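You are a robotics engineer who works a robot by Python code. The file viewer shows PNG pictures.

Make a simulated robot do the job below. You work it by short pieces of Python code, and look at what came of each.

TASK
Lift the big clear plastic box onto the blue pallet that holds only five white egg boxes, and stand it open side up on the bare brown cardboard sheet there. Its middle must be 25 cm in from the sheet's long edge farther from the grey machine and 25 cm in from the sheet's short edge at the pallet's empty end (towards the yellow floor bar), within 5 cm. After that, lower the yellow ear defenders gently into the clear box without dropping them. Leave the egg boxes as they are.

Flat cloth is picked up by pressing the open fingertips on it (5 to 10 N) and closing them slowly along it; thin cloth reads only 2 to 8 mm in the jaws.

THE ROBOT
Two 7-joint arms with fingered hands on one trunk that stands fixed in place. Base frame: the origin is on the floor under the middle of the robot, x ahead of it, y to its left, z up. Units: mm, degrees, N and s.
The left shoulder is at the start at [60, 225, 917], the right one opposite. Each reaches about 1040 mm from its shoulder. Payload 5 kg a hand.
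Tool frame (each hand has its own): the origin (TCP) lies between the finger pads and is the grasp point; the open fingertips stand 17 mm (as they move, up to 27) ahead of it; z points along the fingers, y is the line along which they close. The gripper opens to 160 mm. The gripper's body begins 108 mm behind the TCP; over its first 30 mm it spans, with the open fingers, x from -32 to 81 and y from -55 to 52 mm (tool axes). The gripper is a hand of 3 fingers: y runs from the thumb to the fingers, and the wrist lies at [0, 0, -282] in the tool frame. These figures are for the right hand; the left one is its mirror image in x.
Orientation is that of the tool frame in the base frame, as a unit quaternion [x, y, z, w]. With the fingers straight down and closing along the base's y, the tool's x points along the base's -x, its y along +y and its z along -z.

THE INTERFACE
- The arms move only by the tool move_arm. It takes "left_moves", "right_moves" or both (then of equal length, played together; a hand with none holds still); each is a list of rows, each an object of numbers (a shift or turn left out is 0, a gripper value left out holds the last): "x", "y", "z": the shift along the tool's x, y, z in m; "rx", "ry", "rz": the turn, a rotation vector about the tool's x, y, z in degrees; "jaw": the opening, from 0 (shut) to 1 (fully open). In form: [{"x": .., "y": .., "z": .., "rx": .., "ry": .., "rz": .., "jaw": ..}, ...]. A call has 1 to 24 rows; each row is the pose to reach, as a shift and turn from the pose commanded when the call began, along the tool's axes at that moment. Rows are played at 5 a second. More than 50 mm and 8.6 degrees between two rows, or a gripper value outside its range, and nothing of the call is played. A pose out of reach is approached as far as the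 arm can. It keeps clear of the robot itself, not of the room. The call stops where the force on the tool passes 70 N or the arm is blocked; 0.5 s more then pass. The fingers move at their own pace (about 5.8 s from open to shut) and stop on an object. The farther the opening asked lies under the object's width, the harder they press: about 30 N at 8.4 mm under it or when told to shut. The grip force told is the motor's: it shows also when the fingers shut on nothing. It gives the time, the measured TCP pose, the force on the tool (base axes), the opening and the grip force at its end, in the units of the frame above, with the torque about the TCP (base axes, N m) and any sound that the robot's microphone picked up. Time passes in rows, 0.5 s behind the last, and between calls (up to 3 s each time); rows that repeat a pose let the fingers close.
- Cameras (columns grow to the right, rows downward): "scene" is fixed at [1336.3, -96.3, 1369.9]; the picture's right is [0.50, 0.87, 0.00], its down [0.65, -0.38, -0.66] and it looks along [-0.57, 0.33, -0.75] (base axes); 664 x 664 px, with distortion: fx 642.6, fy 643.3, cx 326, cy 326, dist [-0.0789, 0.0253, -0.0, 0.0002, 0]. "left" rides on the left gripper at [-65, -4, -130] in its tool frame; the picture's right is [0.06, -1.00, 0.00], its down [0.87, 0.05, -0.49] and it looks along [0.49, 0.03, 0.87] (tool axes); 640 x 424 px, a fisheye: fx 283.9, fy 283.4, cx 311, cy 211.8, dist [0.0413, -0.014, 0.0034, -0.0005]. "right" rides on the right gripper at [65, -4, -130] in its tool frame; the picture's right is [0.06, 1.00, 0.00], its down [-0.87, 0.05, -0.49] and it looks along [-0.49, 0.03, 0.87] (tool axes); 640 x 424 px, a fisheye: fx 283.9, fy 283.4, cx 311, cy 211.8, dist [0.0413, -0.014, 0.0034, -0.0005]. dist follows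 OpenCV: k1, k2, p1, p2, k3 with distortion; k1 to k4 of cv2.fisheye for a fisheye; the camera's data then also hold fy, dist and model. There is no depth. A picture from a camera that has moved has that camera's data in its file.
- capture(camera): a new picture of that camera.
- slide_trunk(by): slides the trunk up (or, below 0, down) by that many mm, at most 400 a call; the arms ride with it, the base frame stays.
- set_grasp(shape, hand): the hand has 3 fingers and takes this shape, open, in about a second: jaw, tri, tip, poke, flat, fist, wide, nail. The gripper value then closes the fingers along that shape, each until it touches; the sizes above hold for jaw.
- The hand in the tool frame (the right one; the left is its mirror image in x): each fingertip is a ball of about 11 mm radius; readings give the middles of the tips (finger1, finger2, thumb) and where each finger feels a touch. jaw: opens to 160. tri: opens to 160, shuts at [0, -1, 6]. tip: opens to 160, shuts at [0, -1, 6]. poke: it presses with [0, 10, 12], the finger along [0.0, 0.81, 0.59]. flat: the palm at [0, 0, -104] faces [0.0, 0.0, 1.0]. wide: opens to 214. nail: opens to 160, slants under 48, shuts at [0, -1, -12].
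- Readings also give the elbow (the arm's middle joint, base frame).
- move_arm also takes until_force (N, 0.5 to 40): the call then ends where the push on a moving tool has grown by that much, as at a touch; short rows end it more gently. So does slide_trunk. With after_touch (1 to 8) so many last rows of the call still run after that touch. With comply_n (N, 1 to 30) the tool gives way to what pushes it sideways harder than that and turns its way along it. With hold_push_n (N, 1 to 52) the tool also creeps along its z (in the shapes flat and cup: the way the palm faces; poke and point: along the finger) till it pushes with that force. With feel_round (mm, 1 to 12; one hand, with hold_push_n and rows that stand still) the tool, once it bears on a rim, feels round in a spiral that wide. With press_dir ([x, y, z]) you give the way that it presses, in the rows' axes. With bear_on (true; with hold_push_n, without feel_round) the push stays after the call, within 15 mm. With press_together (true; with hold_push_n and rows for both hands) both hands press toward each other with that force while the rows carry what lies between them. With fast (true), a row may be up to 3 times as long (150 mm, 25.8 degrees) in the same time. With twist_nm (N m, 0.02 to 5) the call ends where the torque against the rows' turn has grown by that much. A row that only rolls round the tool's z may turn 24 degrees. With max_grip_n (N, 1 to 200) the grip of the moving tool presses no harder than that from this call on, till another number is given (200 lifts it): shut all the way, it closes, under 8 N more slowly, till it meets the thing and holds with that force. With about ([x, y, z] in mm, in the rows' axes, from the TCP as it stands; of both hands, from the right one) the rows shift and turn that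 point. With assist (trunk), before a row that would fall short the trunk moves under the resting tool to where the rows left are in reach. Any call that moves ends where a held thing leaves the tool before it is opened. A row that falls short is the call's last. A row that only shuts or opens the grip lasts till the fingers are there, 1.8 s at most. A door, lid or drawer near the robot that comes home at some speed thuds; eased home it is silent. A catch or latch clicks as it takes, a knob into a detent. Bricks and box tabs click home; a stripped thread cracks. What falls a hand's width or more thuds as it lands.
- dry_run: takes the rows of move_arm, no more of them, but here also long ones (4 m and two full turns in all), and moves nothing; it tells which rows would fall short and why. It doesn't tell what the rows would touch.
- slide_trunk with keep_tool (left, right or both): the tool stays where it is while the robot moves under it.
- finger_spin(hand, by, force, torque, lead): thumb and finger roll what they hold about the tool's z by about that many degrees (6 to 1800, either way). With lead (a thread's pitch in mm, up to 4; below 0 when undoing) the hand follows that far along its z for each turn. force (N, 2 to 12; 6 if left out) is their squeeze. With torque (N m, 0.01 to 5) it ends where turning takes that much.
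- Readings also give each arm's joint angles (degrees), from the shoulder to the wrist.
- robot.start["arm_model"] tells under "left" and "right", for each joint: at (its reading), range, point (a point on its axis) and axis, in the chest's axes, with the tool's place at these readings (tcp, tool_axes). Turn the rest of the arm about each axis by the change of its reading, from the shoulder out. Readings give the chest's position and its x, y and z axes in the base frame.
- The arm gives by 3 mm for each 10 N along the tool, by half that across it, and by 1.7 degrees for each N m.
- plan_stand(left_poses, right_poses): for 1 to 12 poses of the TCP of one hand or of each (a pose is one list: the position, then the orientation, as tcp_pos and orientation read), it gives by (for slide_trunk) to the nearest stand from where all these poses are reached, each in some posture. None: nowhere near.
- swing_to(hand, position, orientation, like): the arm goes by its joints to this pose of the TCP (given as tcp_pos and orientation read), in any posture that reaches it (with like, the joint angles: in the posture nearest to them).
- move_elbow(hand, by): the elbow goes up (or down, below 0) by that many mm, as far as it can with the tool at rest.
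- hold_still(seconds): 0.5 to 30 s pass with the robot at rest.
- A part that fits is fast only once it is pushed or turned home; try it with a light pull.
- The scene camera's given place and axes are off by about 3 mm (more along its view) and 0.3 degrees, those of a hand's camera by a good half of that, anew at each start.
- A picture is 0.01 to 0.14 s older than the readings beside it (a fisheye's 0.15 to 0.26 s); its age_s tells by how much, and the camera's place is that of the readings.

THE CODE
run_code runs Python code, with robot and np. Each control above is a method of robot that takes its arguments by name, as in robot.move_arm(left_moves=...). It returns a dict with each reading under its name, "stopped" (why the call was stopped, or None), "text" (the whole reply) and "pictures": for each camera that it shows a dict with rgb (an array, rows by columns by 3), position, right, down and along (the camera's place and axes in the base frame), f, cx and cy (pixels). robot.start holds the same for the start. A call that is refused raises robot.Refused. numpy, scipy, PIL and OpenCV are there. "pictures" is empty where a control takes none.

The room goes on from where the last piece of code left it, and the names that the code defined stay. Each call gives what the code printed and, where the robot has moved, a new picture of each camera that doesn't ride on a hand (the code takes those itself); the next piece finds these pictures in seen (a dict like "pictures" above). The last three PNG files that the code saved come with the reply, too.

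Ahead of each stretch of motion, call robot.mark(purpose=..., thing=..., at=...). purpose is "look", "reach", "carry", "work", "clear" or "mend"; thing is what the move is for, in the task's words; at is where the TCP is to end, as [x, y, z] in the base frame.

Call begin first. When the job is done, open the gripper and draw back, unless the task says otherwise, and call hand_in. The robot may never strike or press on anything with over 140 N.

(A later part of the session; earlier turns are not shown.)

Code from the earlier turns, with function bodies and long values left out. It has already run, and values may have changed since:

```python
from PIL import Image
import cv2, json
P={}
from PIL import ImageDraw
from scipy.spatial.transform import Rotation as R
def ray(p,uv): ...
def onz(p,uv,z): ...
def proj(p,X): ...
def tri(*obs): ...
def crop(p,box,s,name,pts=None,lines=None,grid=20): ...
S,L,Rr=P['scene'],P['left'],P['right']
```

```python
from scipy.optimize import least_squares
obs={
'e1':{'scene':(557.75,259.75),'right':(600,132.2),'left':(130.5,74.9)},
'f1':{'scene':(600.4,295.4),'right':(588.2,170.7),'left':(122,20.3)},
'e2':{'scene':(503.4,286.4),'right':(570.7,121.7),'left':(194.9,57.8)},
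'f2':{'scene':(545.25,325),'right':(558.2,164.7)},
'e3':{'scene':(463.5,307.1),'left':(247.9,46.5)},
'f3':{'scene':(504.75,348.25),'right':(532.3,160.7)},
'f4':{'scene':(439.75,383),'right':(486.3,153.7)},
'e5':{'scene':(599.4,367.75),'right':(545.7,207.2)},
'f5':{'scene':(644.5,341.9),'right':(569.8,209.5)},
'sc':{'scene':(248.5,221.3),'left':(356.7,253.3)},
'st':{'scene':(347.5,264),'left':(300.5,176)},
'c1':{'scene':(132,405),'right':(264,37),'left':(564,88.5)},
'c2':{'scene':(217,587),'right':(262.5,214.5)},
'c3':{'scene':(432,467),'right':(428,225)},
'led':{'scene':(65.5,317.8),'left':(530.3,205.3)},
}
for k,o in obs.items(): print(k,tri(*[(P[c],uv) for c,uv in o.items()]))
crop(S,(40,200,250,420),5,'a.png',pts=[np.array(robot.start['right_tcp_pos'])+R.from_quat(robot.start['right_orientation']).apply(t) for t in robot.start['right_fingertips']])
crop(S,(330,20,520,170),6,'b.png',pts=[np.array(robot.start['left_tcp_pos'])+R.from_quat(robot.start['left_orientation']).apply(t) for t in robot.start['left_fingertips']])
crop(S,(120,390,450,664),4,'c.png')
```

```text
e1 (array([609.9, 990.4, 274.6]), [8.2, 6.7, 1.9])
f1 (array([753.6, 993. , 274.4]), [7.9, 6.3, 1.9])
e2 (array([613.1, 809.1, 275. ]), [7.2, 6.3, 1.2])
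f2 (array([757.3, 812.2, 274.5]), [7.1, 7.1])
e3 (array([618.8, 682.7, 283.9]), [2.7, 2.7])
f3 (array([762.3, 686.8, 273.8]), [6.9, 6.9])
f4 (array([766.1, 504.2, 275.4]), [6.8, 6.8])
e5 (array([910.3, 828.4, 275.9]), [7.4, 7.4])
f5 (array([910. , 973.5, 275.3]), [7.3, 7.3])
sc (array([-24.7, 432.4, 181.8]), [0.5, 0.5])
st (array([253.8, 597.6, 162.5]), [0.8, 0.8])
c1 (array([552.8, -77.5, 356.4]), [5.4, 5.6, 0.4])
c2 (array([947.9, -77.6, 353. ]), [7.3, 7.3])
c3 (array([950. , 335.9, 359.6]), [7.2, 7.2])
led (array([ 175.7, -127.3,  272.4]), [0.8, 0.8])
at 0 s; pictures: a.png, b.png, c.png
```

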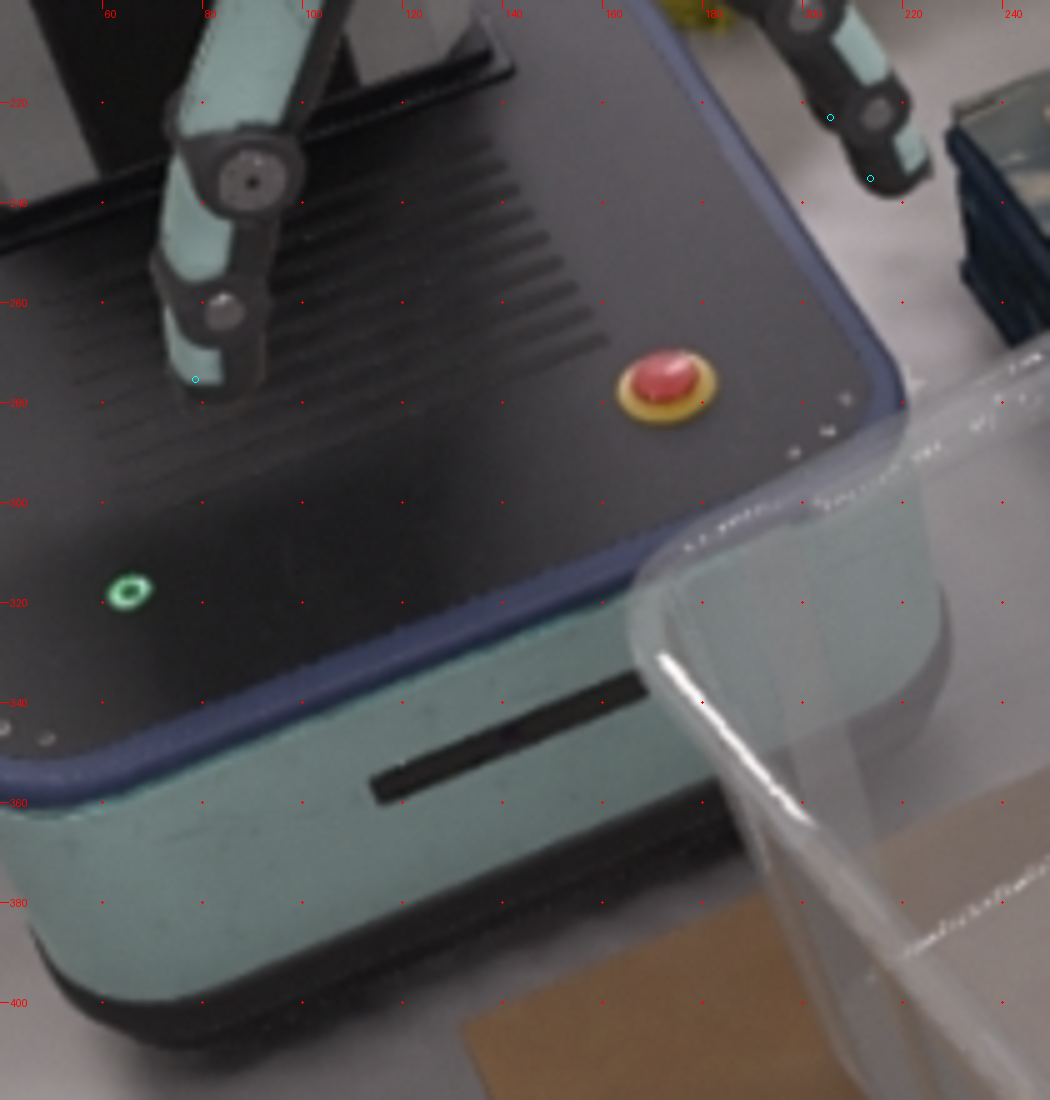

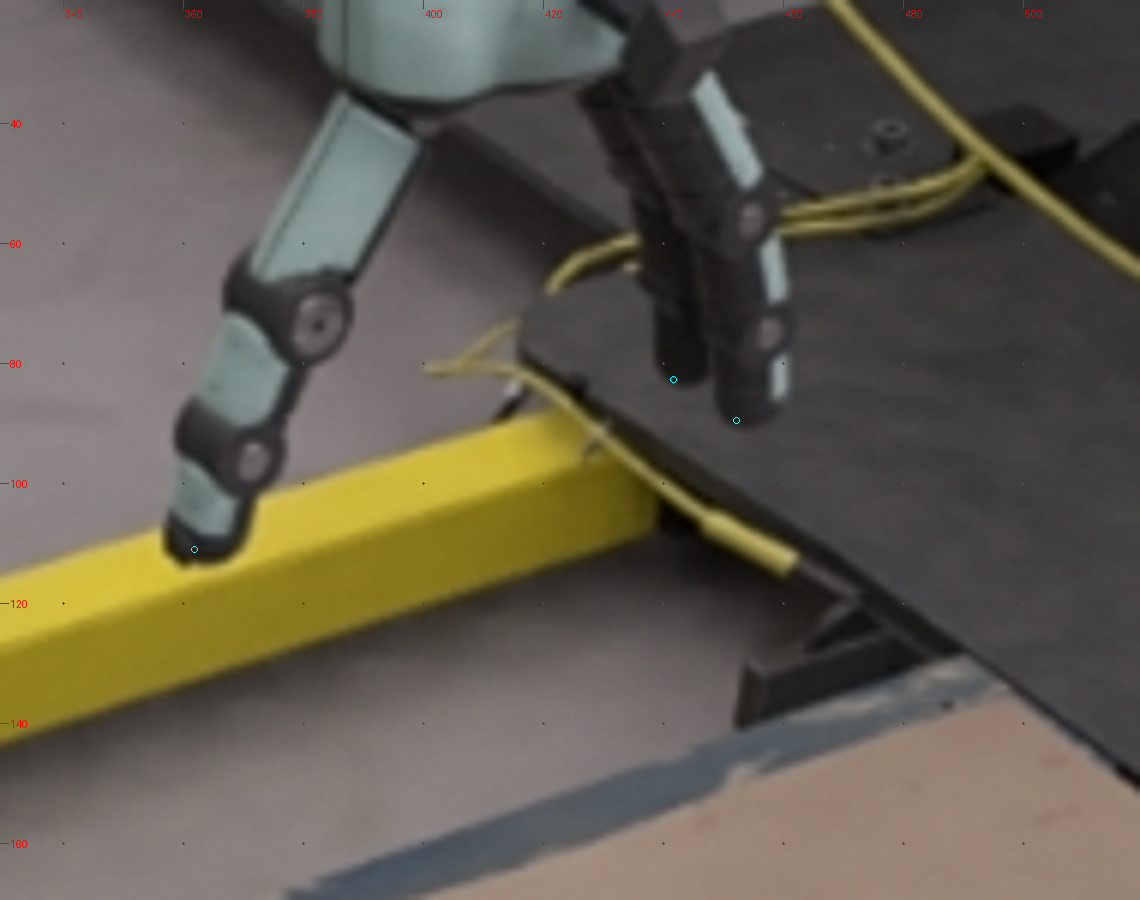

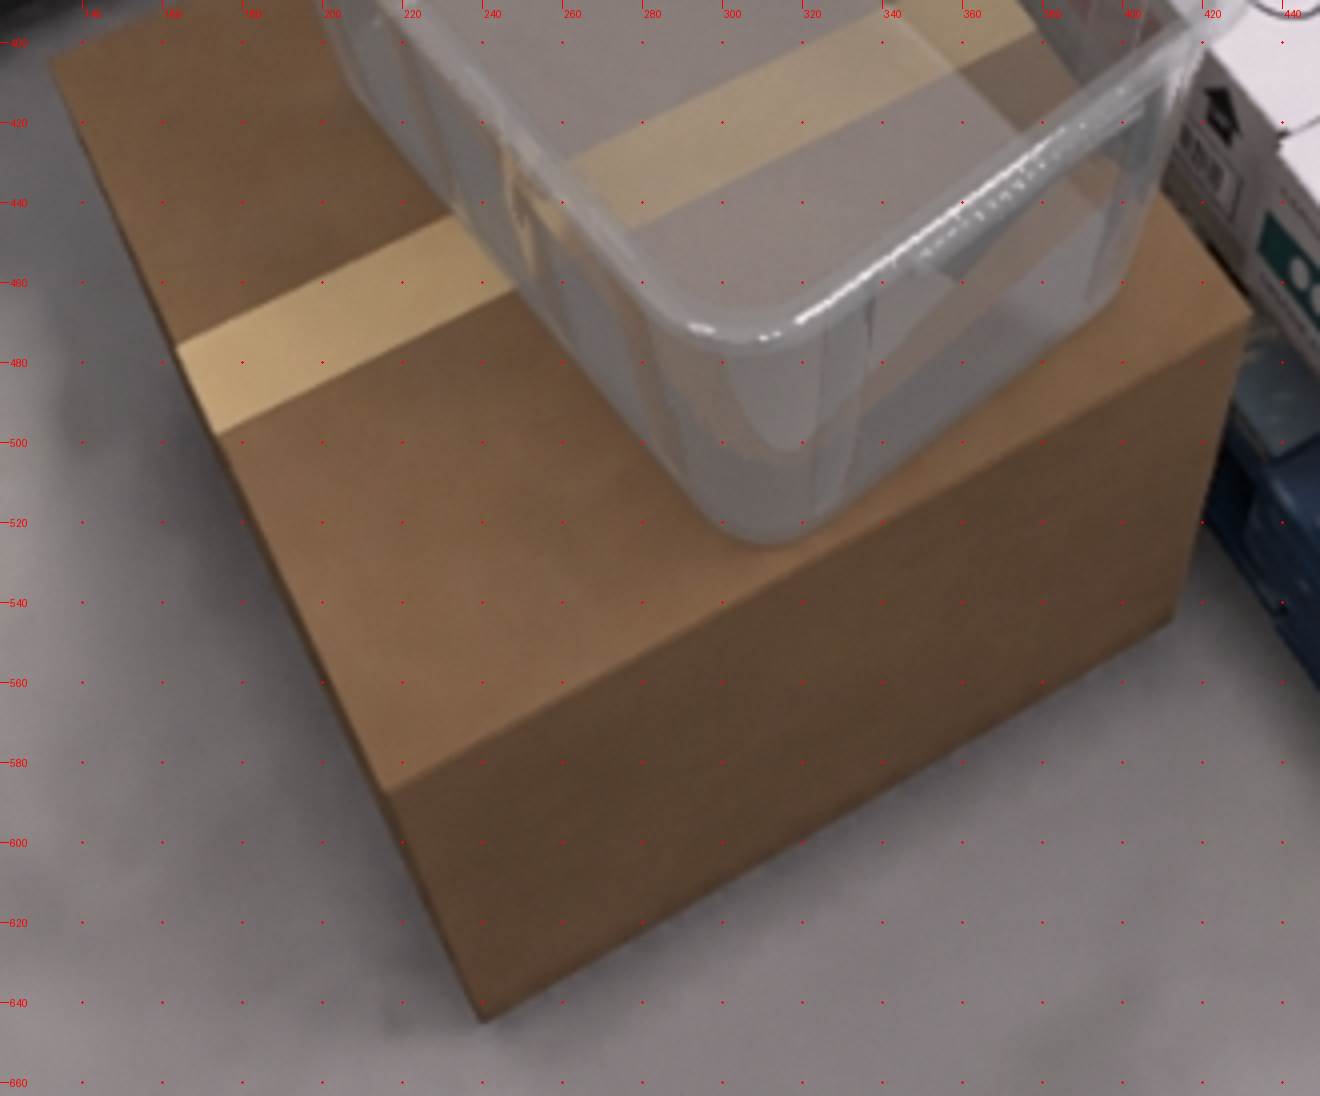

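```python
st=robot.start
tipsW={h:[np.array(st[h+'_tcp_pos'])+R.from_quat(st[h+'_orientation']).apply(t) for t in st[h+'_fingertips']] for h in ('left','right')}
known=[(tipsW['left'][2],(364,107)),(tipsW['left'][0],(454,85)),(tipsW['left'][1],(443.3,78.3)),(tipsW['right'][2],(82.5,271.1)),(tipsW['right'][1],(217.1,231.1))]
def adj(p,d):
    q=dict(p);r=R.from_rotvec(np.radians(d[3:6]))
    q['position']=p['position']+d[:3]
    for k in('right','down','along'): q[k]=r.apply(p[k])
    return q
names=list(obs);cams=['scene','left','right']
X0=np.array([tri(*[(P[c],uv) for c,uv in obs[k].items()])[0] for k in names])
def res(v):
    C={c:adj(P[c],v[6*i:6*i+6]) for i,c in enumerate(cams)}
    X=dict(zip(names,v[18:].reshape(-1,3)));r=[]
    for k in names:
        for c,uv in obs[k].items(): r+=list((proj(C[c],X[k])[0]-uv)/(0.3 if k[0] in 'ef' else 0.6))
    for Xk,uv in known: r+=list((proj(C['scene'],Xk)[0]-uv)/1.2)
    r+=list(v[:3]/4)+list(v[3:6]/.3)+list(v[6:9]/2)+list(v[9:12]/.2)+list(v[12:15]/2)+list(v[15:18]/.2)
    z=np.array([X[k][2] for k in names if k[0] in 'ef']);r+=list((z-z.mean())/1.5)
    z=np.array([X[k][2] for k in ('c1','c2','c3')]);r+=list((z-z.mean())/1)
    r.append((X['sc'][2]-X['st'][2])/1)
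    r+=list((proj(C['scene'],[*X['c2'][:2],0])[0]-(240.5,645))/1)+list((proj(C['scene'],[*X['c3'][:2],0])[0]-(412.5,544.5))/1)
    return np.array(r)
sol=least_squares(res,np.r_[np.zeros(18),X0.ravel()])
print(sol.cost,len(sol.fun),sol.x[:18].reshape(3,6).round(2))
for k,x in zip(names,sol.x[18:].reshape(-1,3)): print(k,x.round(1))
D={c:sol.x[6*i:6*i+6] for i,c in enumerate(cams)}
# corrections in camera frame
def Mc(p): return np.stack([p['right'],p['down'],p['along']],1)
Dc={c:np.r_[Mc(P[c]).T@D[c][:3],Mc(P[c]).T@D[c][3:]] for c in cams}
def fix(p,c):
    M=Mc(p);return adj(p,np.r_[M@Dc[c][:3],M@Dc[c][3:]])
def cap(c): return fix(robot.capture(camera=c)['pictures'][c],c)
S,L,Rr=[fix(P[c],c) for c in cams]
```

```text
15.430552190688843 113 [[ 2.67 -4.68  1.65 -0.33 -0.13 -0.07]
 [-0.06 -0.42 -1.52  0.06 -0.01 -0.01]
 [ 0.73  2.28 -1.1   0.04 -0.02  0.17]]
e1 [609.9 992.4 267.5]
f1 [754.5 995.  267.4]
e2 [613.2 810.2 267.8]
f2 [758.  812.1 268. ]
e3 [618.6 683.5 268. ]
f3 [763.2 686.2 267.8]
f4 [767.  503.7 268.6]
e5 [911.5 829.7 268.3]
f5 [911.2 974.9 267.8]
sc [-49.1 431.8 149.1]
st [249.7 596.  148.6]
c1 [552.9 -81.7 348.9]
c2 [951.6 -80.7 348.5]
c3 [951.5 336.8 349.8]
led [ 170.  -137.   260.6]
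at 0 s; pictures: none, as the robot has not moved
```

```python
def cv(pts,x0,y0,s): return [(x0+a/s-.5,y0+b/s-.5) for a,b in pts]
rim=[(S,cv([(62,545),(75,490),(110,460),(300,358),(500,255),(545,243),(600,255),(800,418),(1135,712),(620,1152),(560,1132),(690,1137)],150,190,4)),
(Rr,cv([(233,270),(250,190),(300,140),(370,120),(600,117),(800,123),(970,143),(1030,185),(1055,250),(245,430),(270,700),(305,1040),(340,1100),(400,1118),(600,1098),(770,1078)],250,20,4)),
(L,cv([(917,30),(930,170),(960,235),(1010,258),(1200,255)],200,0,3))]
def sd(q,v):
    cx,cy,a,hl,hw,r=v;c,s=np.cos(np.radians(a)),np.sin(np.radians(a))
    d=q[:2]-[cx,cy];u=np.abs([c*d[0]+s*d[1],-s*d[0]+c*d[1]])-[hl-r,hw-r]
    return np.linalg.norm(np.maximum(u,0))+min(max(u),0)-r
def rrect(v,z,n=10):
    cx,cy,a,hl,hw,r=v;pts=[]
    for k,(sx,sy) in enumerate([(1,1),(-1,1),(-1,-1),(1,-1)]):
        for t in np.linspace(0,np.pi/2,n)+k*np.pi/2: pts.append([sx*(hl-r)+r*np.cos(t),sy*(hw-r)+r*np.sin(t),0])
    pts.append(pts[0]);pts=np.array(pts)
    pts=np.concatenate([np.linspace(pts[i],pts[i+1],8) for i in range(len(pts)-1)])
    return R.from_euler('z',a,degrees=True).apply(pts)+[cx,cy,z]
s1=least_squares(lambda v:[sd(onz(p,uv,v[6]),v[:6]) for p,u in rim for uv in u],[780,170,0,200,140,40,600])
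print(s1.x.round(1),s1.fun.round(1))
bot=[(S,cv([(400,735),(500,665),(565,633),(610,650),(760,795),(900,935)],150,190,4)),(Rr,cv([(298,260),(320,210),(500,193),(680,192),(727,250),(722,500),(708,700),(670,764),(520,779),(380,791),(333,740),(315,500)],250,20,4))]
s2=least_squares(lambda v:[sd(onz(p,uv,v[6]),v[:6]) for p,u in bot for uv in u],[780,170,0,160,110,30,350])
print(s2.x.round(1),s2.fun.round(1))
ls=[rrect(s1.x[:6],s1.x[6]),rrect(s2.x[:6],s2.x[6])]
crop(S,(150,190,450,540),4,'a.png',lines=ls,grid=0)
crop(Rr,(250,20,550,320),4,'b.png',lines=ls,grid=0)
print([onz(S,uv,149).round() for uv in [(248.5,221.3),(497.5,135),(320,317),(660,257)]],[onz(L,uv,149).round() for uv in [(356.7,253.3),(356,72),(200,257.5),(53,34)]])
```

```text
[763.  174.2   8.9 197.8 141.7  45.9 587.8] [-0.2  1.8  1.9  2.   0.5  1.9 -1.  -0.7 -0.3  0.7 -0.6  0.2 -0.1  0.9
  0.4 -0.9 -1.5 -0.8 -1.7 -1.6 -1.6  0.7  0.7 -1.3 -2.2 -0.5 -0.3  1.8
  0.9  2.2  0.6 -0.8 -1.3]
[763.6 174.8   9.5 168.1 113.2  23.6 350.7] [-2.2  1.6  0.7 -0.1  0.3 -1.1 -1.3 -0.7  0.6  0.  -0.9  0.3  1.1 -0.2
  0.3 -0.1  0.9  0.7]
[array([-52., 435., 149.]), array([ -39., 1375.,  149.]), array([383., 430., 149.]), array([ 671., 1375.,  149.])] [array([-49., 428., 149.]), array([540., 432., 149.]), array([-40., 994., 149.]), array([ 847., 1376.,  149.])]
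at 0 s; pictures: a.png, b.png
```

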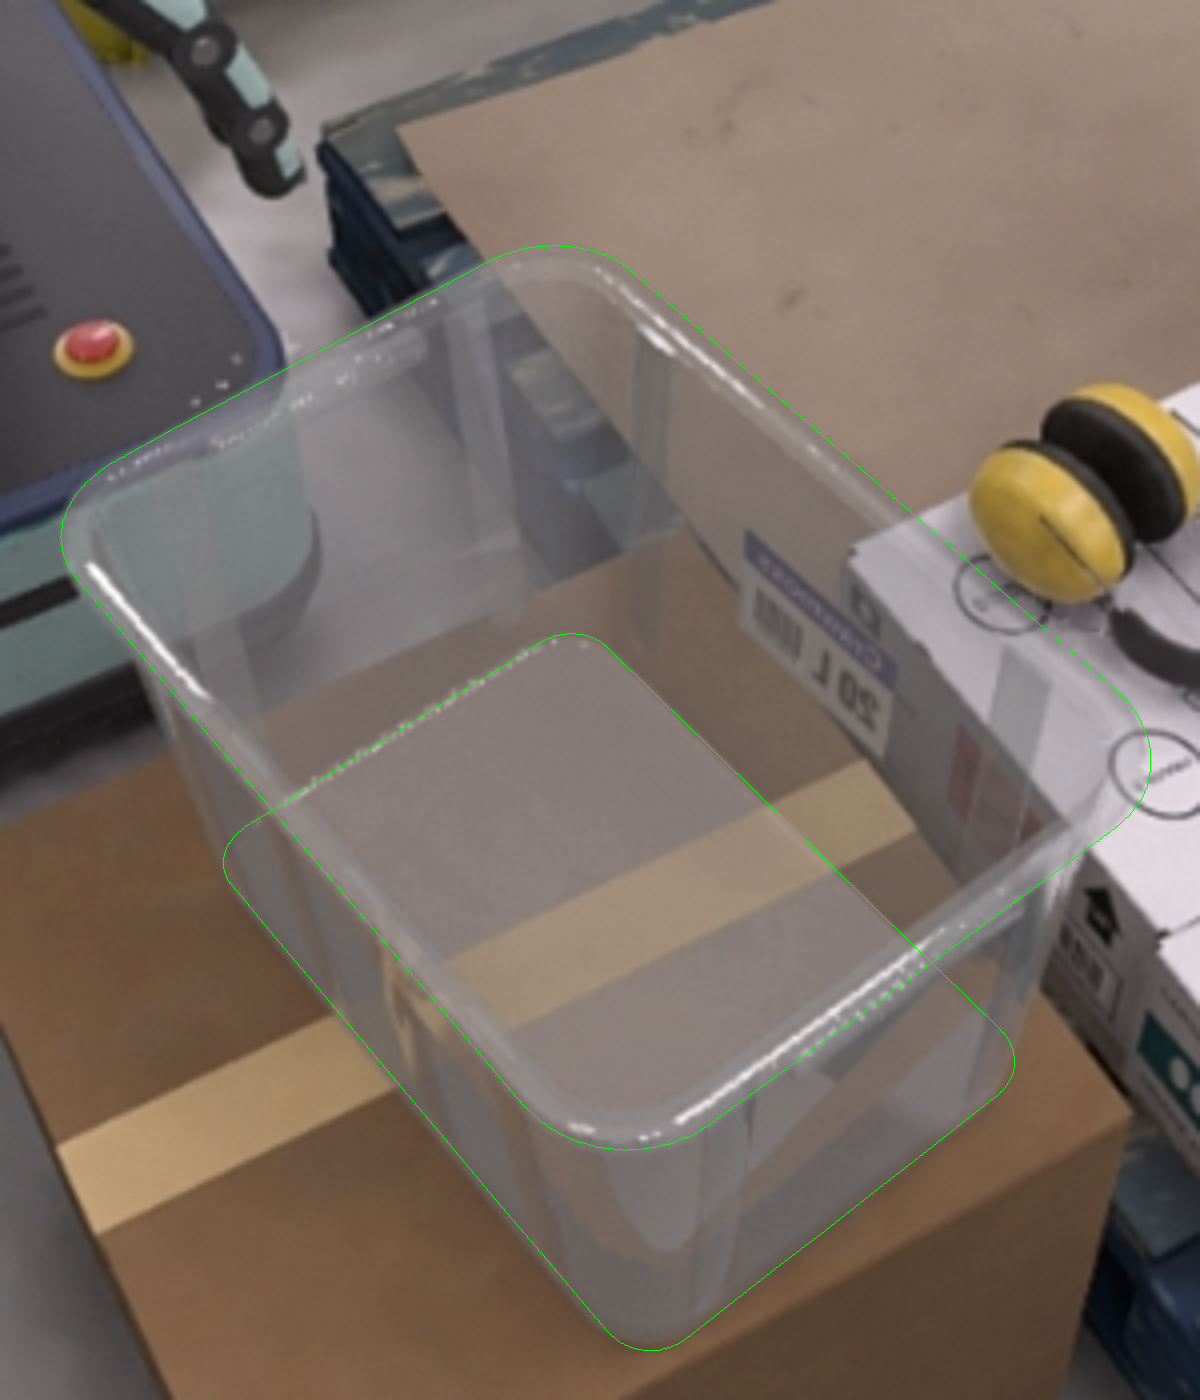

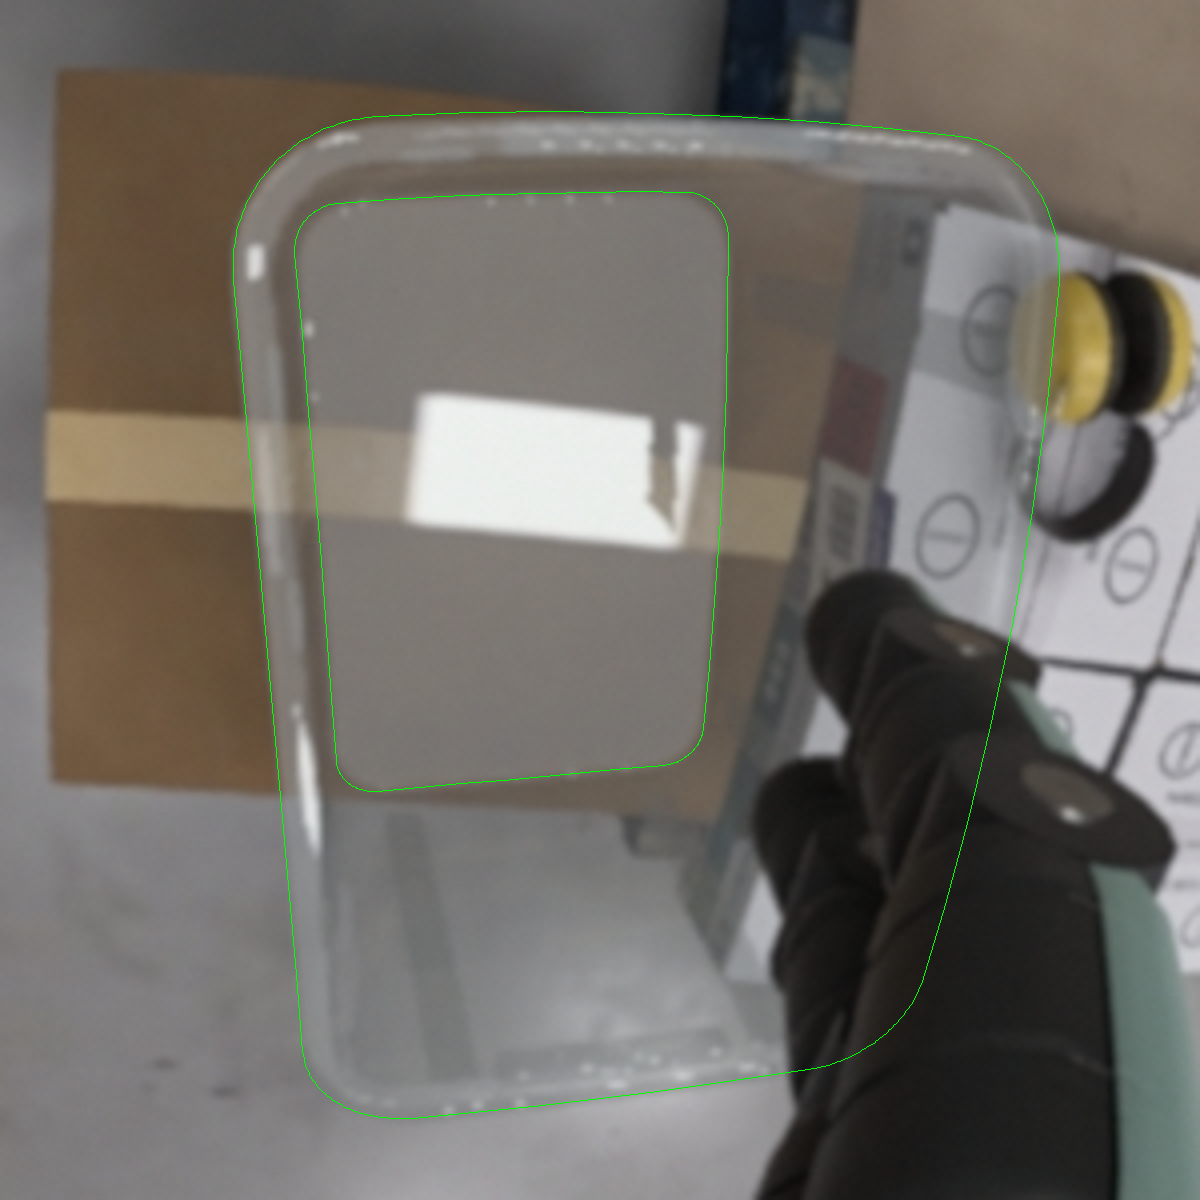

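```python
def tool(h,X,s=st): return R.from_quat(s[h+'_orientation']).inv().apply(np.array(X)-s[h+'_tcp_pos']).round(1)
for nm,a,b in [('thumb mid',(90,235.7),(113,221.5)),('thumb dist',(84.3,261.7),(129,185)),('fing mid',(201.5,201.5),(516,217.5)),('fing dist',(214.7,222),(488,180))]:
    X,e=tri((S,a),(Rr,b));print(nm,tool('right',X),e)
for nm,a,b in [('thumb mid',(382.5,73.5),(507,224.5)),('thumb dist',(371.7,96),(490,186))]:
    X,e=tri((S,a),(L,b));print(nm,tool('left',X),e)
print('platform led',tri((S,(150,116.5)),(L,(556,322))))
def ori(yaw,t):
    n=np.array([-np.sin(np.radians(yaw)),np.cos(np.radians(yaw)),0]);ez=np.array([0,0,1.]);t=np.radians(t)
    z=-np.cos(t)*ez-np.sin(t)*n;y=np.cos(t)*n-np.sin(t)*ez
    return R.from_matrix(np.stack([np.cross(y,z),y,z],1))
def pose(p,r): return [float(x) for x in list(p)+list(r.as_quat())]
for nm,p,r in [('grasp',(743,298,510),ori(9.2,18)),('above',(741,308,640),ori(9.2,18)),('over tgt',(204,806,590),ori(0,18)),('tgt',(204,806,310),ori(0,18)),('ear',(620,570,300),ori(15,0)),('earplace',(170,681,188),ori(30,0))]:
    print(nm,robot.plan_stand(left_poses=[pose(p,r)])['text'])
crop(S,(0,0,260,220),5,'a.png')
```

```text
thumb mid [  6.1 -73.9 -45. ] [5.9, 5.9]
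thumb dist [  5.3 -90.6  -8.5] [4.5, 4.5]
fing mid [ 13.3  88.  -33.3] [6.8, 6.8]
fing dist [ 14.  101.1  10.5] [5.2, 5.2]
thumb mid [-13.8 -68.4 -57.5] [0.8, 0.8]
thumb dist [-10.3 -85.2 -19.4] [0.6, 0.6]
platform led (array([208.7, 157.8, 715.9]), [1.4, 1.4])
grasp by: -100.0
above by: 0.0
over tgt by: 0.0
tgt by: -300.0
ear by: -300.0
earplace by: -100.0
at 0 s; pictures: scene, a.png
```

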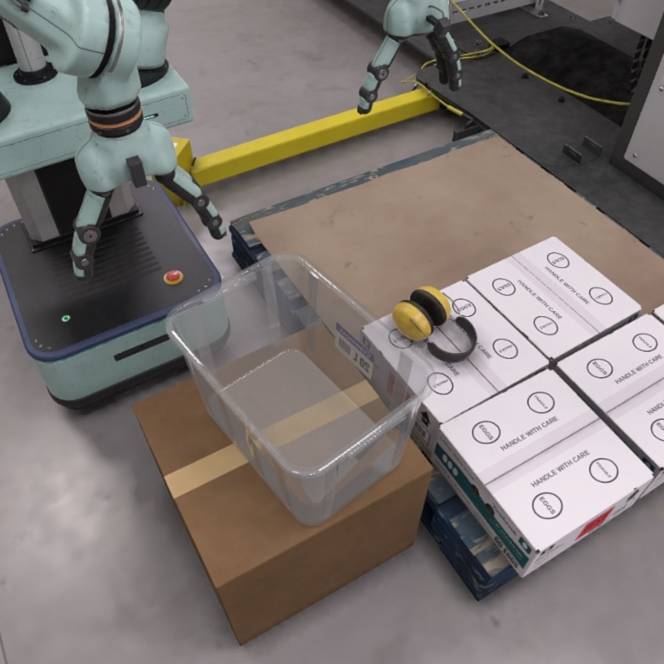

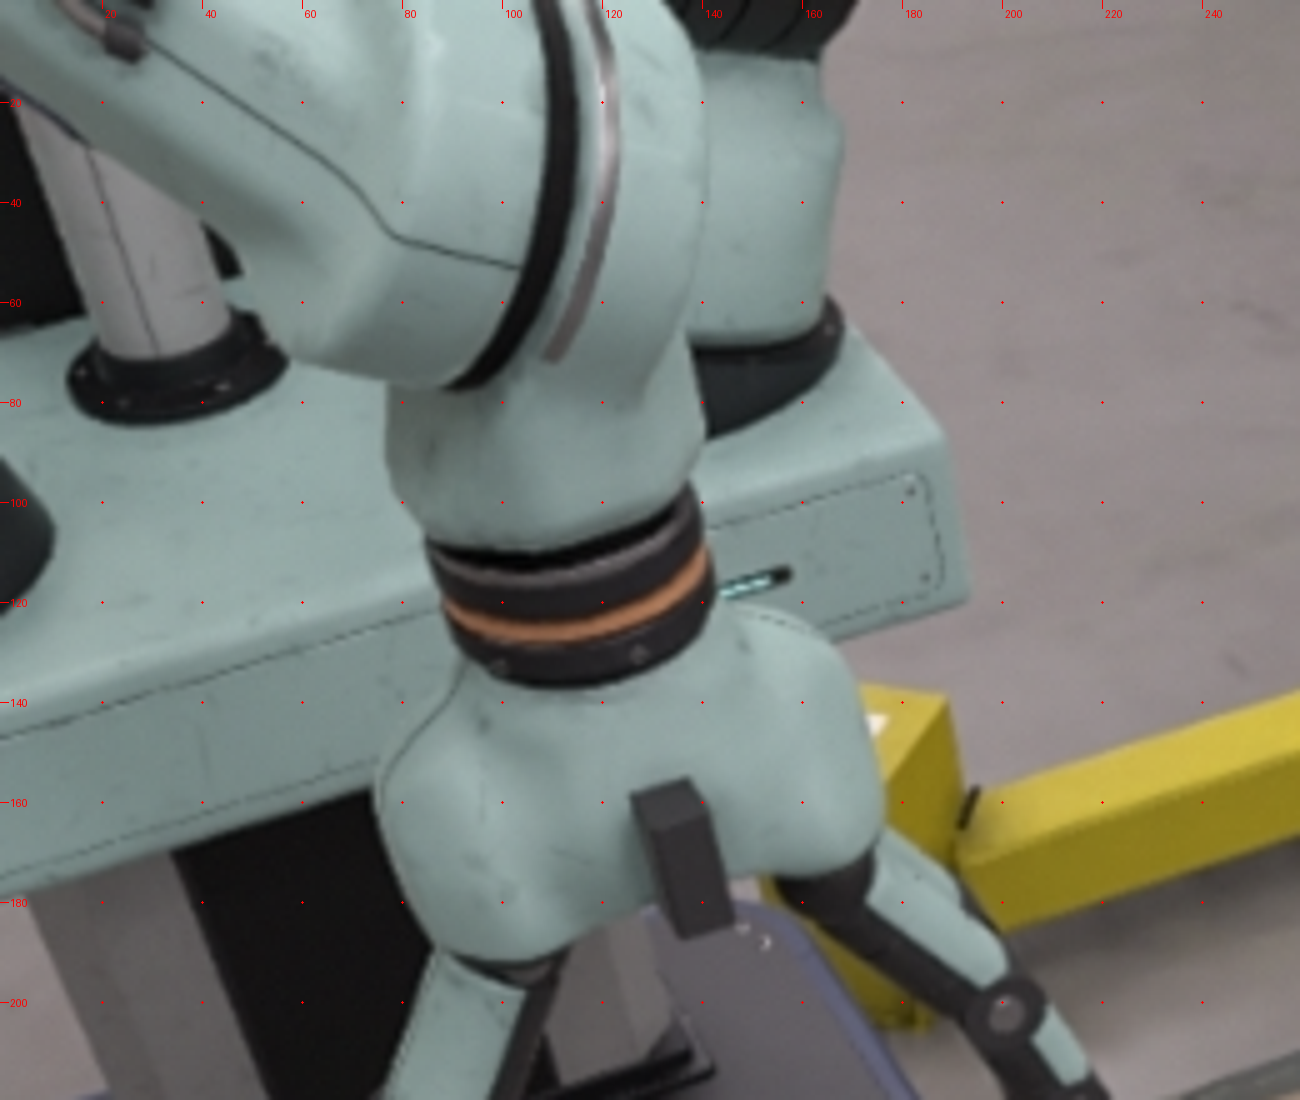

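```python
from scipy.spatial.transform import Slerp
cmd={'left':(np.array(st['left_tcp_pos']),R.from_quat(st['left_orientation'])),'right':(np.array(st['right_tcp_pos']),R.from_quat(st['right_orientation']))}
def rows(h,poses):
    p0,r0=cmd[h];out=[]
    for q in poses:
        d=r0.inv().apply(np.array(q[0],float)-p0)/1000;v=np.degrees((r0.inv()*q[1]).as_rotvec())
        row=dict(x=float(d[0]),y=float(d[1]),z=float(d[2]),rx=float(v[0]),ry=float(v[1]),rz=float(v[2]))
        if len(q)>2 and q[2] is not None: row['jaw']=float(q[2])
        out.append(row)
    return out
for t in (12,18):
  print(robot.dry_run(left_moves=rows('left',[((741,308,640),ori(9.2,t)),((743,298,510),ori(9.2,t)),((743,298,590),ori(9.2,t)),((520,620,590),ori(5,t)),((204,806,590),ori(0,t)),((204,806,450),ori(0,t)),((204,806,310),ori(0,t))]))['text'])
print(robot.dry_run(left_moves=rows('left',[((741,308,640),ori(9.2,t)),((743,298,510),ori(9.2,t)),((743,298,590),ori(9.2,t)),((450,600,590),ori(50,t)),((79,681,590),ori(90,t)),((79,681,450),ori(90,t)),((79,681,310),ori(90,t))]))['text'])
for z in (300,400,450,500): print(z,robot.dry_run(left_moves=rows('left',[((630,570,z),ori(15,0))]))['text'])
```

```text
every row is in reach
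left fingertips at the last pose, as now bent (base frame): [[217.0, 895.0, 287.0], [187.0, 895.0, 287.0], [202.0, 717.0, 325.0]]
left hand would fall short: row 7 (row 7: the arm is stretched; short by 9.0 mm and 0.0 degrees; the last pose is in reach with the trunk moved by -50.0 mm; with assist the robot looks for a place from which the rows are in reach)
left fingertips at the last pose, as now bent (base frame): [[217.0, 892.0, 278.0], [187.0, 892.0, 278.0], [202.0, 718.0, 335.0]]
every row is in reach
left fingertips at the last pose, as now bent (base frame): [[-8.0, 698.0, 278.0], [-8.0, 668.0, 278.0], [166.0, 683.0, 335.0]]
300 every row is in reach
left fingertips at the last pose, as now bent (base frame): [[619.0, 663.0, 294.0], [590.0, 655.0, 294.0], [652.0, 483.0, 295.0]]
400 every row is in reach
left fingertips at the last pose, as now bent (base frame): [[619.0, 663.0, 394.0], [590.0, 655.0, 394.0], [652.0, 482.0, 395.0]]
450 every row is in reach
left fingertips at the last pose, as now bent (base frame): [[619.0, 663.0, 444.0], [590.0, 655.0, 444.0], [652.0, 482.0, 445.0]]
500 every row is in reach
left fingertips at the last pose, as now bent (base frame): [[619.0, 663.0, 494.0], [590.0, 655.0, 494.0], [652.0, 482.0, 495.0]]
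at 0 s; pictures: scene
```

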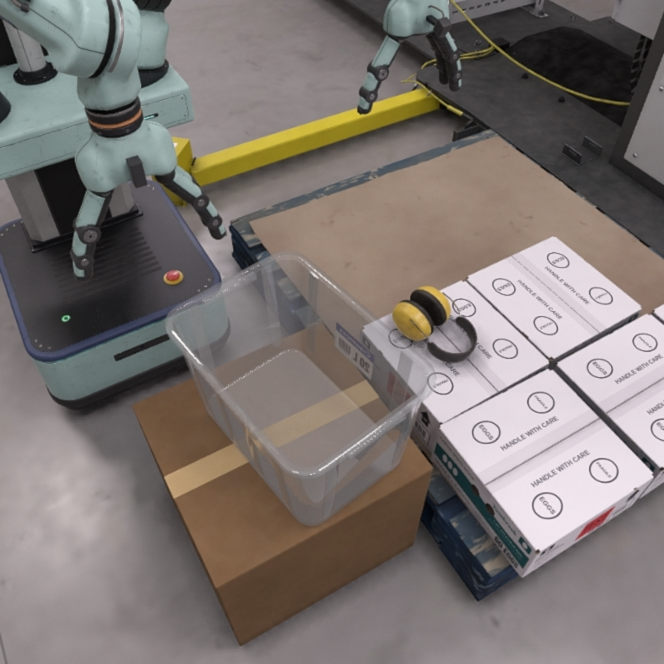

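```python
from scipy.interpolate import CubicSpline, PchipInterpolator
def path(h,wps,n,jaw=None,ease=True,start=None):
    p0,r0=start or cmd[h]
    ps=np.array([p0]+[np.array(w[0],float) for w in wps]);rs=R.concatenate([r0]+[w[1] for w in wps])
    seg=np.maximum(np.linalg.norm(np.diff(ps,axis=0),axis=1),[np.degrees((rs[i].inv()*rs[i+1]).magnitude())*5 for i in range(len(ps)-1)])+1e-6
    s=np.r_[0,np.cumsum(seg)];s/=s[-1]
    f=PchipInterpolator(s,ps);sl=Slerp(s,rs)
    w=np.array([min(1,(i+.7)/3.5,(n-i-.3)/3.5) if ease else 1 for i in range(n)]);u=np.clip(np.cumsum(w)/w.sum(),0,1)
    return [(f(x),sl(x),jaw) for x in u]
last=None
def go(h,poses,**kw):
    global last
    r=robot.move_arm(**{h+'_moves':rows(h,poses)},**kw);last=r
    if r['stopped'] is None: cmd[h]=(np.array(poses[-1][0],float),poses[-1][1])
    else: cmd[h]=(np.array(r[h+'_tcp_pos']),R.from_quat(r[h+'_orientation']))
    print('\n'.join(l for l in r['text'].split('\n') if not l.startswith('right_') and not l.startswith('chest axes')))
    return r
def big(p,name,s=2): Image.fromarray(p['rgb']).resize((p['rgb'].shape[1]*s,p['rgb'].shape[0]*s),Image.LANCZOS).save(name)
BC=np.array([763.3,174.5,0]);BY=9.2
nB=np.array([-np.sin(np.radians(BY)),np.cos(np.radians(BY)),0]);ez=np.array([0,0,1.])
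pre=BC+135*nB+650*ez
robot.mark(purpose='reach',thing='big clear plastic box',at=[743,299,510])
go('left',path('left',[(pre,ori(BY,14))],16,jaw=0.42))
L1,S1,R1=cap('left'),cap('scene'),cap('right');s_1=last
crop(L1,(0,0,640,424),2,'a.png',lines=ls,grid=0);crop(S1,(250,120,480,380),5,'b.png');big(R1,'c.png')
```

```text
t: 3.7
left_tcp_pos: [739.1, 308.9, 647.4]
left_orientation: [-0.077, 0.99, -0.118, 0.008]
left_force: [0.2, 0.7, -0.3]
left_ft_torque: [0.0, -0.03, 0.0]
left_gripper_width: 66.8
left_grasp_force: 0.1
left_shape: jaw
left_fingertips: [[-15.9, 44.4, 6.5], [14.9, 43.8, 7.1], [0.3, -46.0, 4.4]]
left_joint angles: [5.1, 57.0, -13.8, 62.3, -12.2, 68.6, 64.2]
left_elbow: [415.1, 325.6, 1079.9]
left joints allow a turn about the tool's z of: [260.0, -180.0]
trunk travel left (down, up): [-305.0, 285.0]
chest position: [-0.2, -0.7, 917.5]
at 4 s; pictures: scene, a.png, b.png, c.png
```

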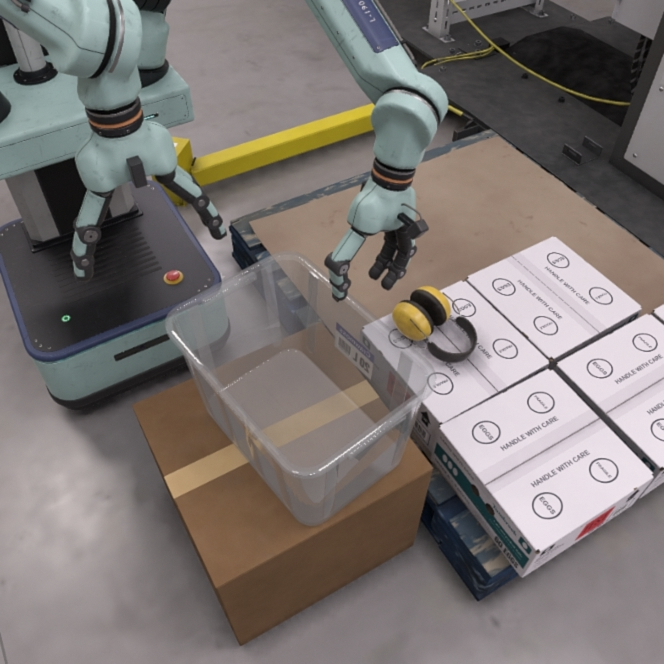

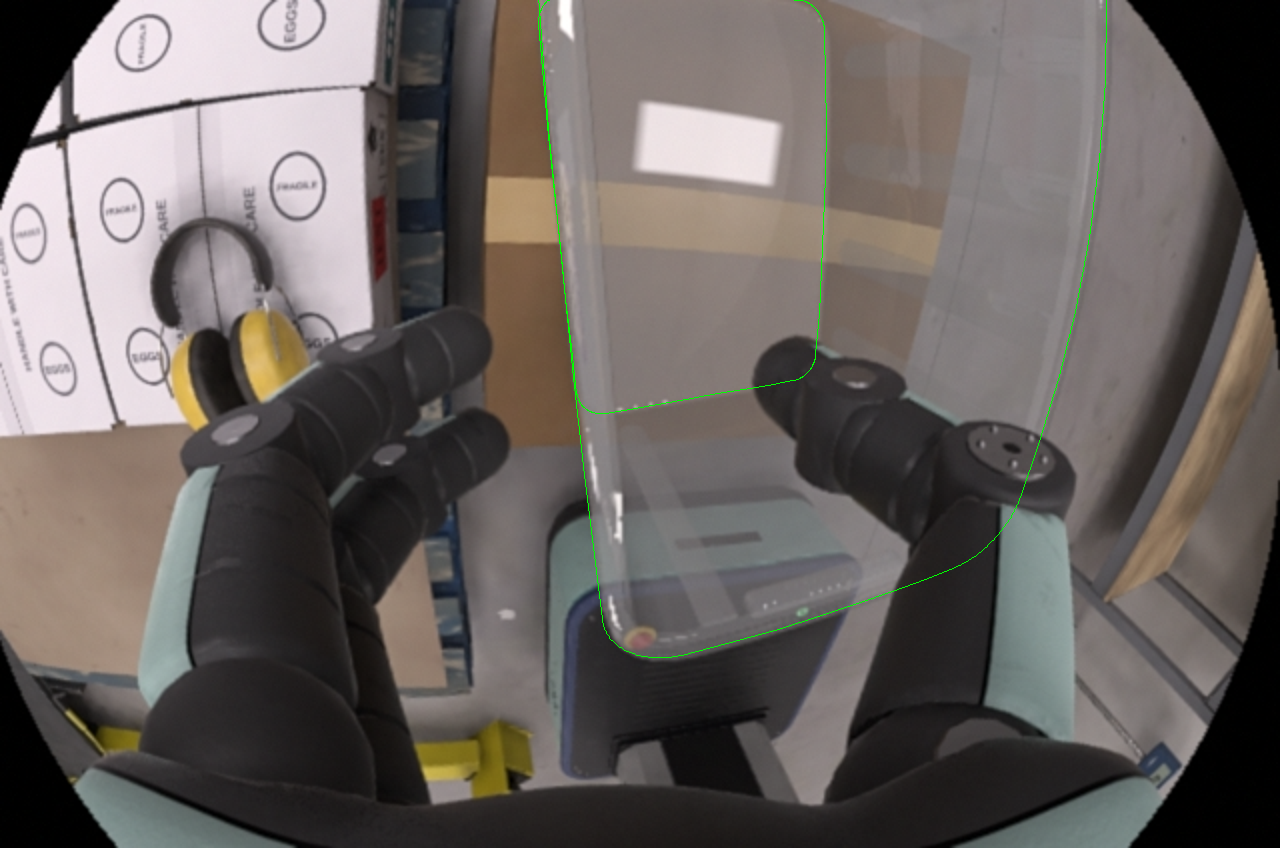

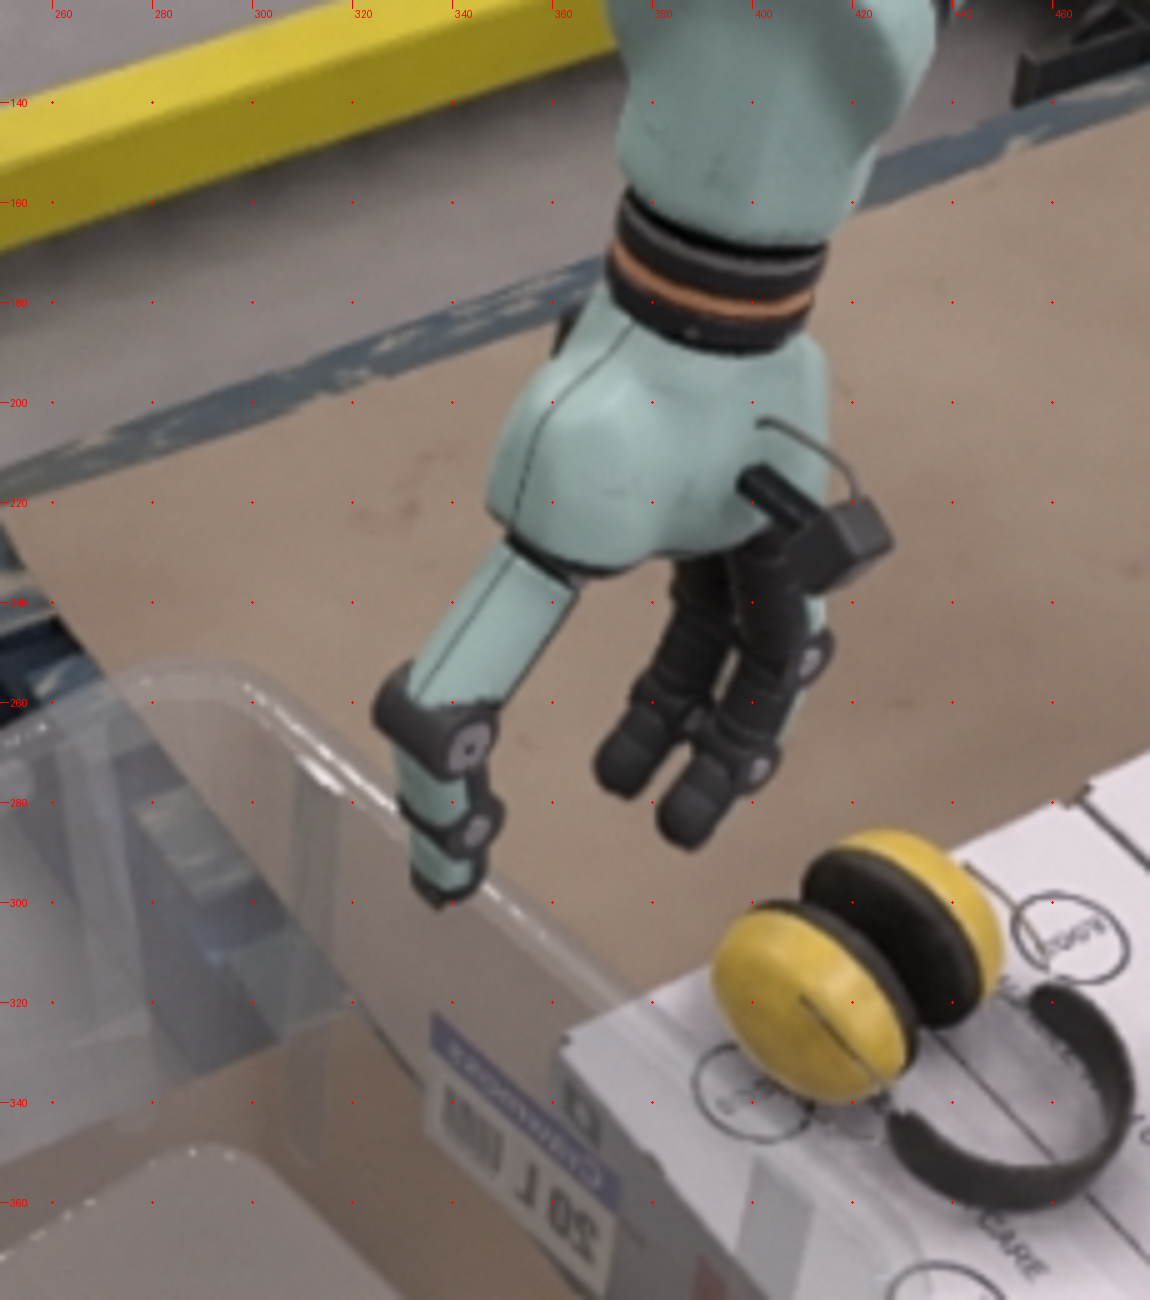

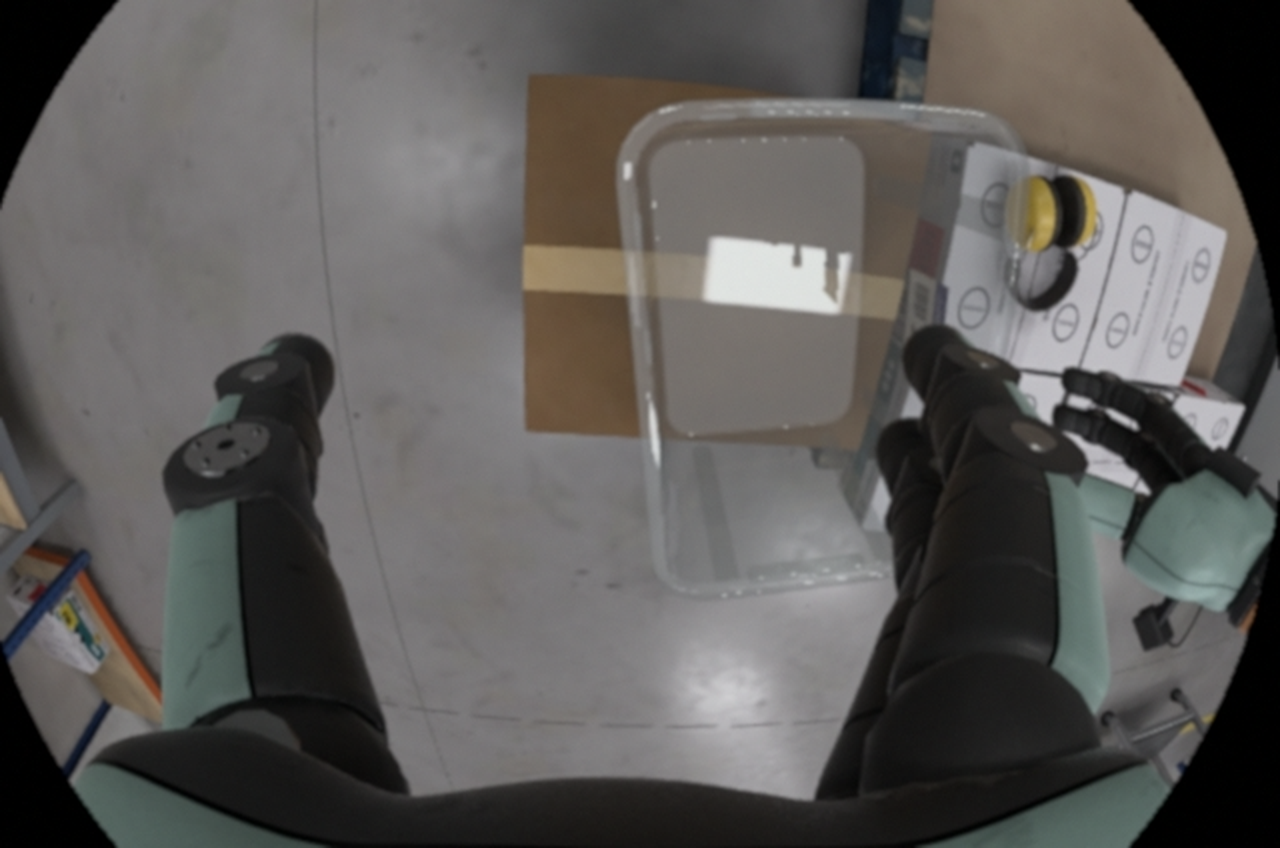

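```python
for uv in [(301,125),(281.5,125)]: print('rim n',(onz(L1,uv,590)-BC)@nB)
def sync(h='left'): cmd[h]=(np.array(last[h+'_tcp_pos']),R.from_quat(last[h+'_orientation']))
sync()
G=BC+124.5*nB+500*ez
ps=path('left',[(G,ori(BY,20))],12,jaw=0.42)
ps=[(p,r,0.42 if i<8 else 0.2) for i,(p,r,j) in enumerate(ps)]+[(G,ori(BY,20),0.0)]*4
go('left',ps)
L2,S2,R2=cap('left'),cap('scene'),cap('right');s_2=last
crop(L2,(0,0,640,424),2,'a.png',lines=ls,grid=0);crop(S2,(150,190,450,540),4,'b.png',lines=ls,grid=0)
```

```text
rim n 127.3685595198105
rim n 140.31575088449523
t: 9.4
left_tcp_pos: [745.1, 296.3, 502.6]
left_orientation: [-0.081, 0.982, -0.172, 0.013]
left_force: [0.2, -0.2, -2.8]
left_mean force: [-0.17, -0.14, -0.36]
left_ft_torque: [0.33, 0.04, 0.0]
left_gripper_width: 3.3
left_grasp_force: 30.2
left_shape: jaw
left_fingertips: [[-14.9, 10.7, 6.1], [15.9, 10.7, 6.6], [-1.1, -10.0, 3.3]]
left_touch: [[-14.3, 3.5, 8.2], [15.6, 4.3, 7.6], [0.5, -2.4, 0.6]]
left_joint angles: [13.4, 71.3, -8.6, 55.3, -4.8, 59.5, 60.2]
left_elbow: [438.3, 347.6, 970.5]
left joints allow a turn about the tool's z of: [250.0, -140.0]
trunk travel left (down, up): [-305.0, 285.0]
chest position: [0.1, -0.7, 917.4]
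at 9 s; pictures: scene, a.png, b.png
```

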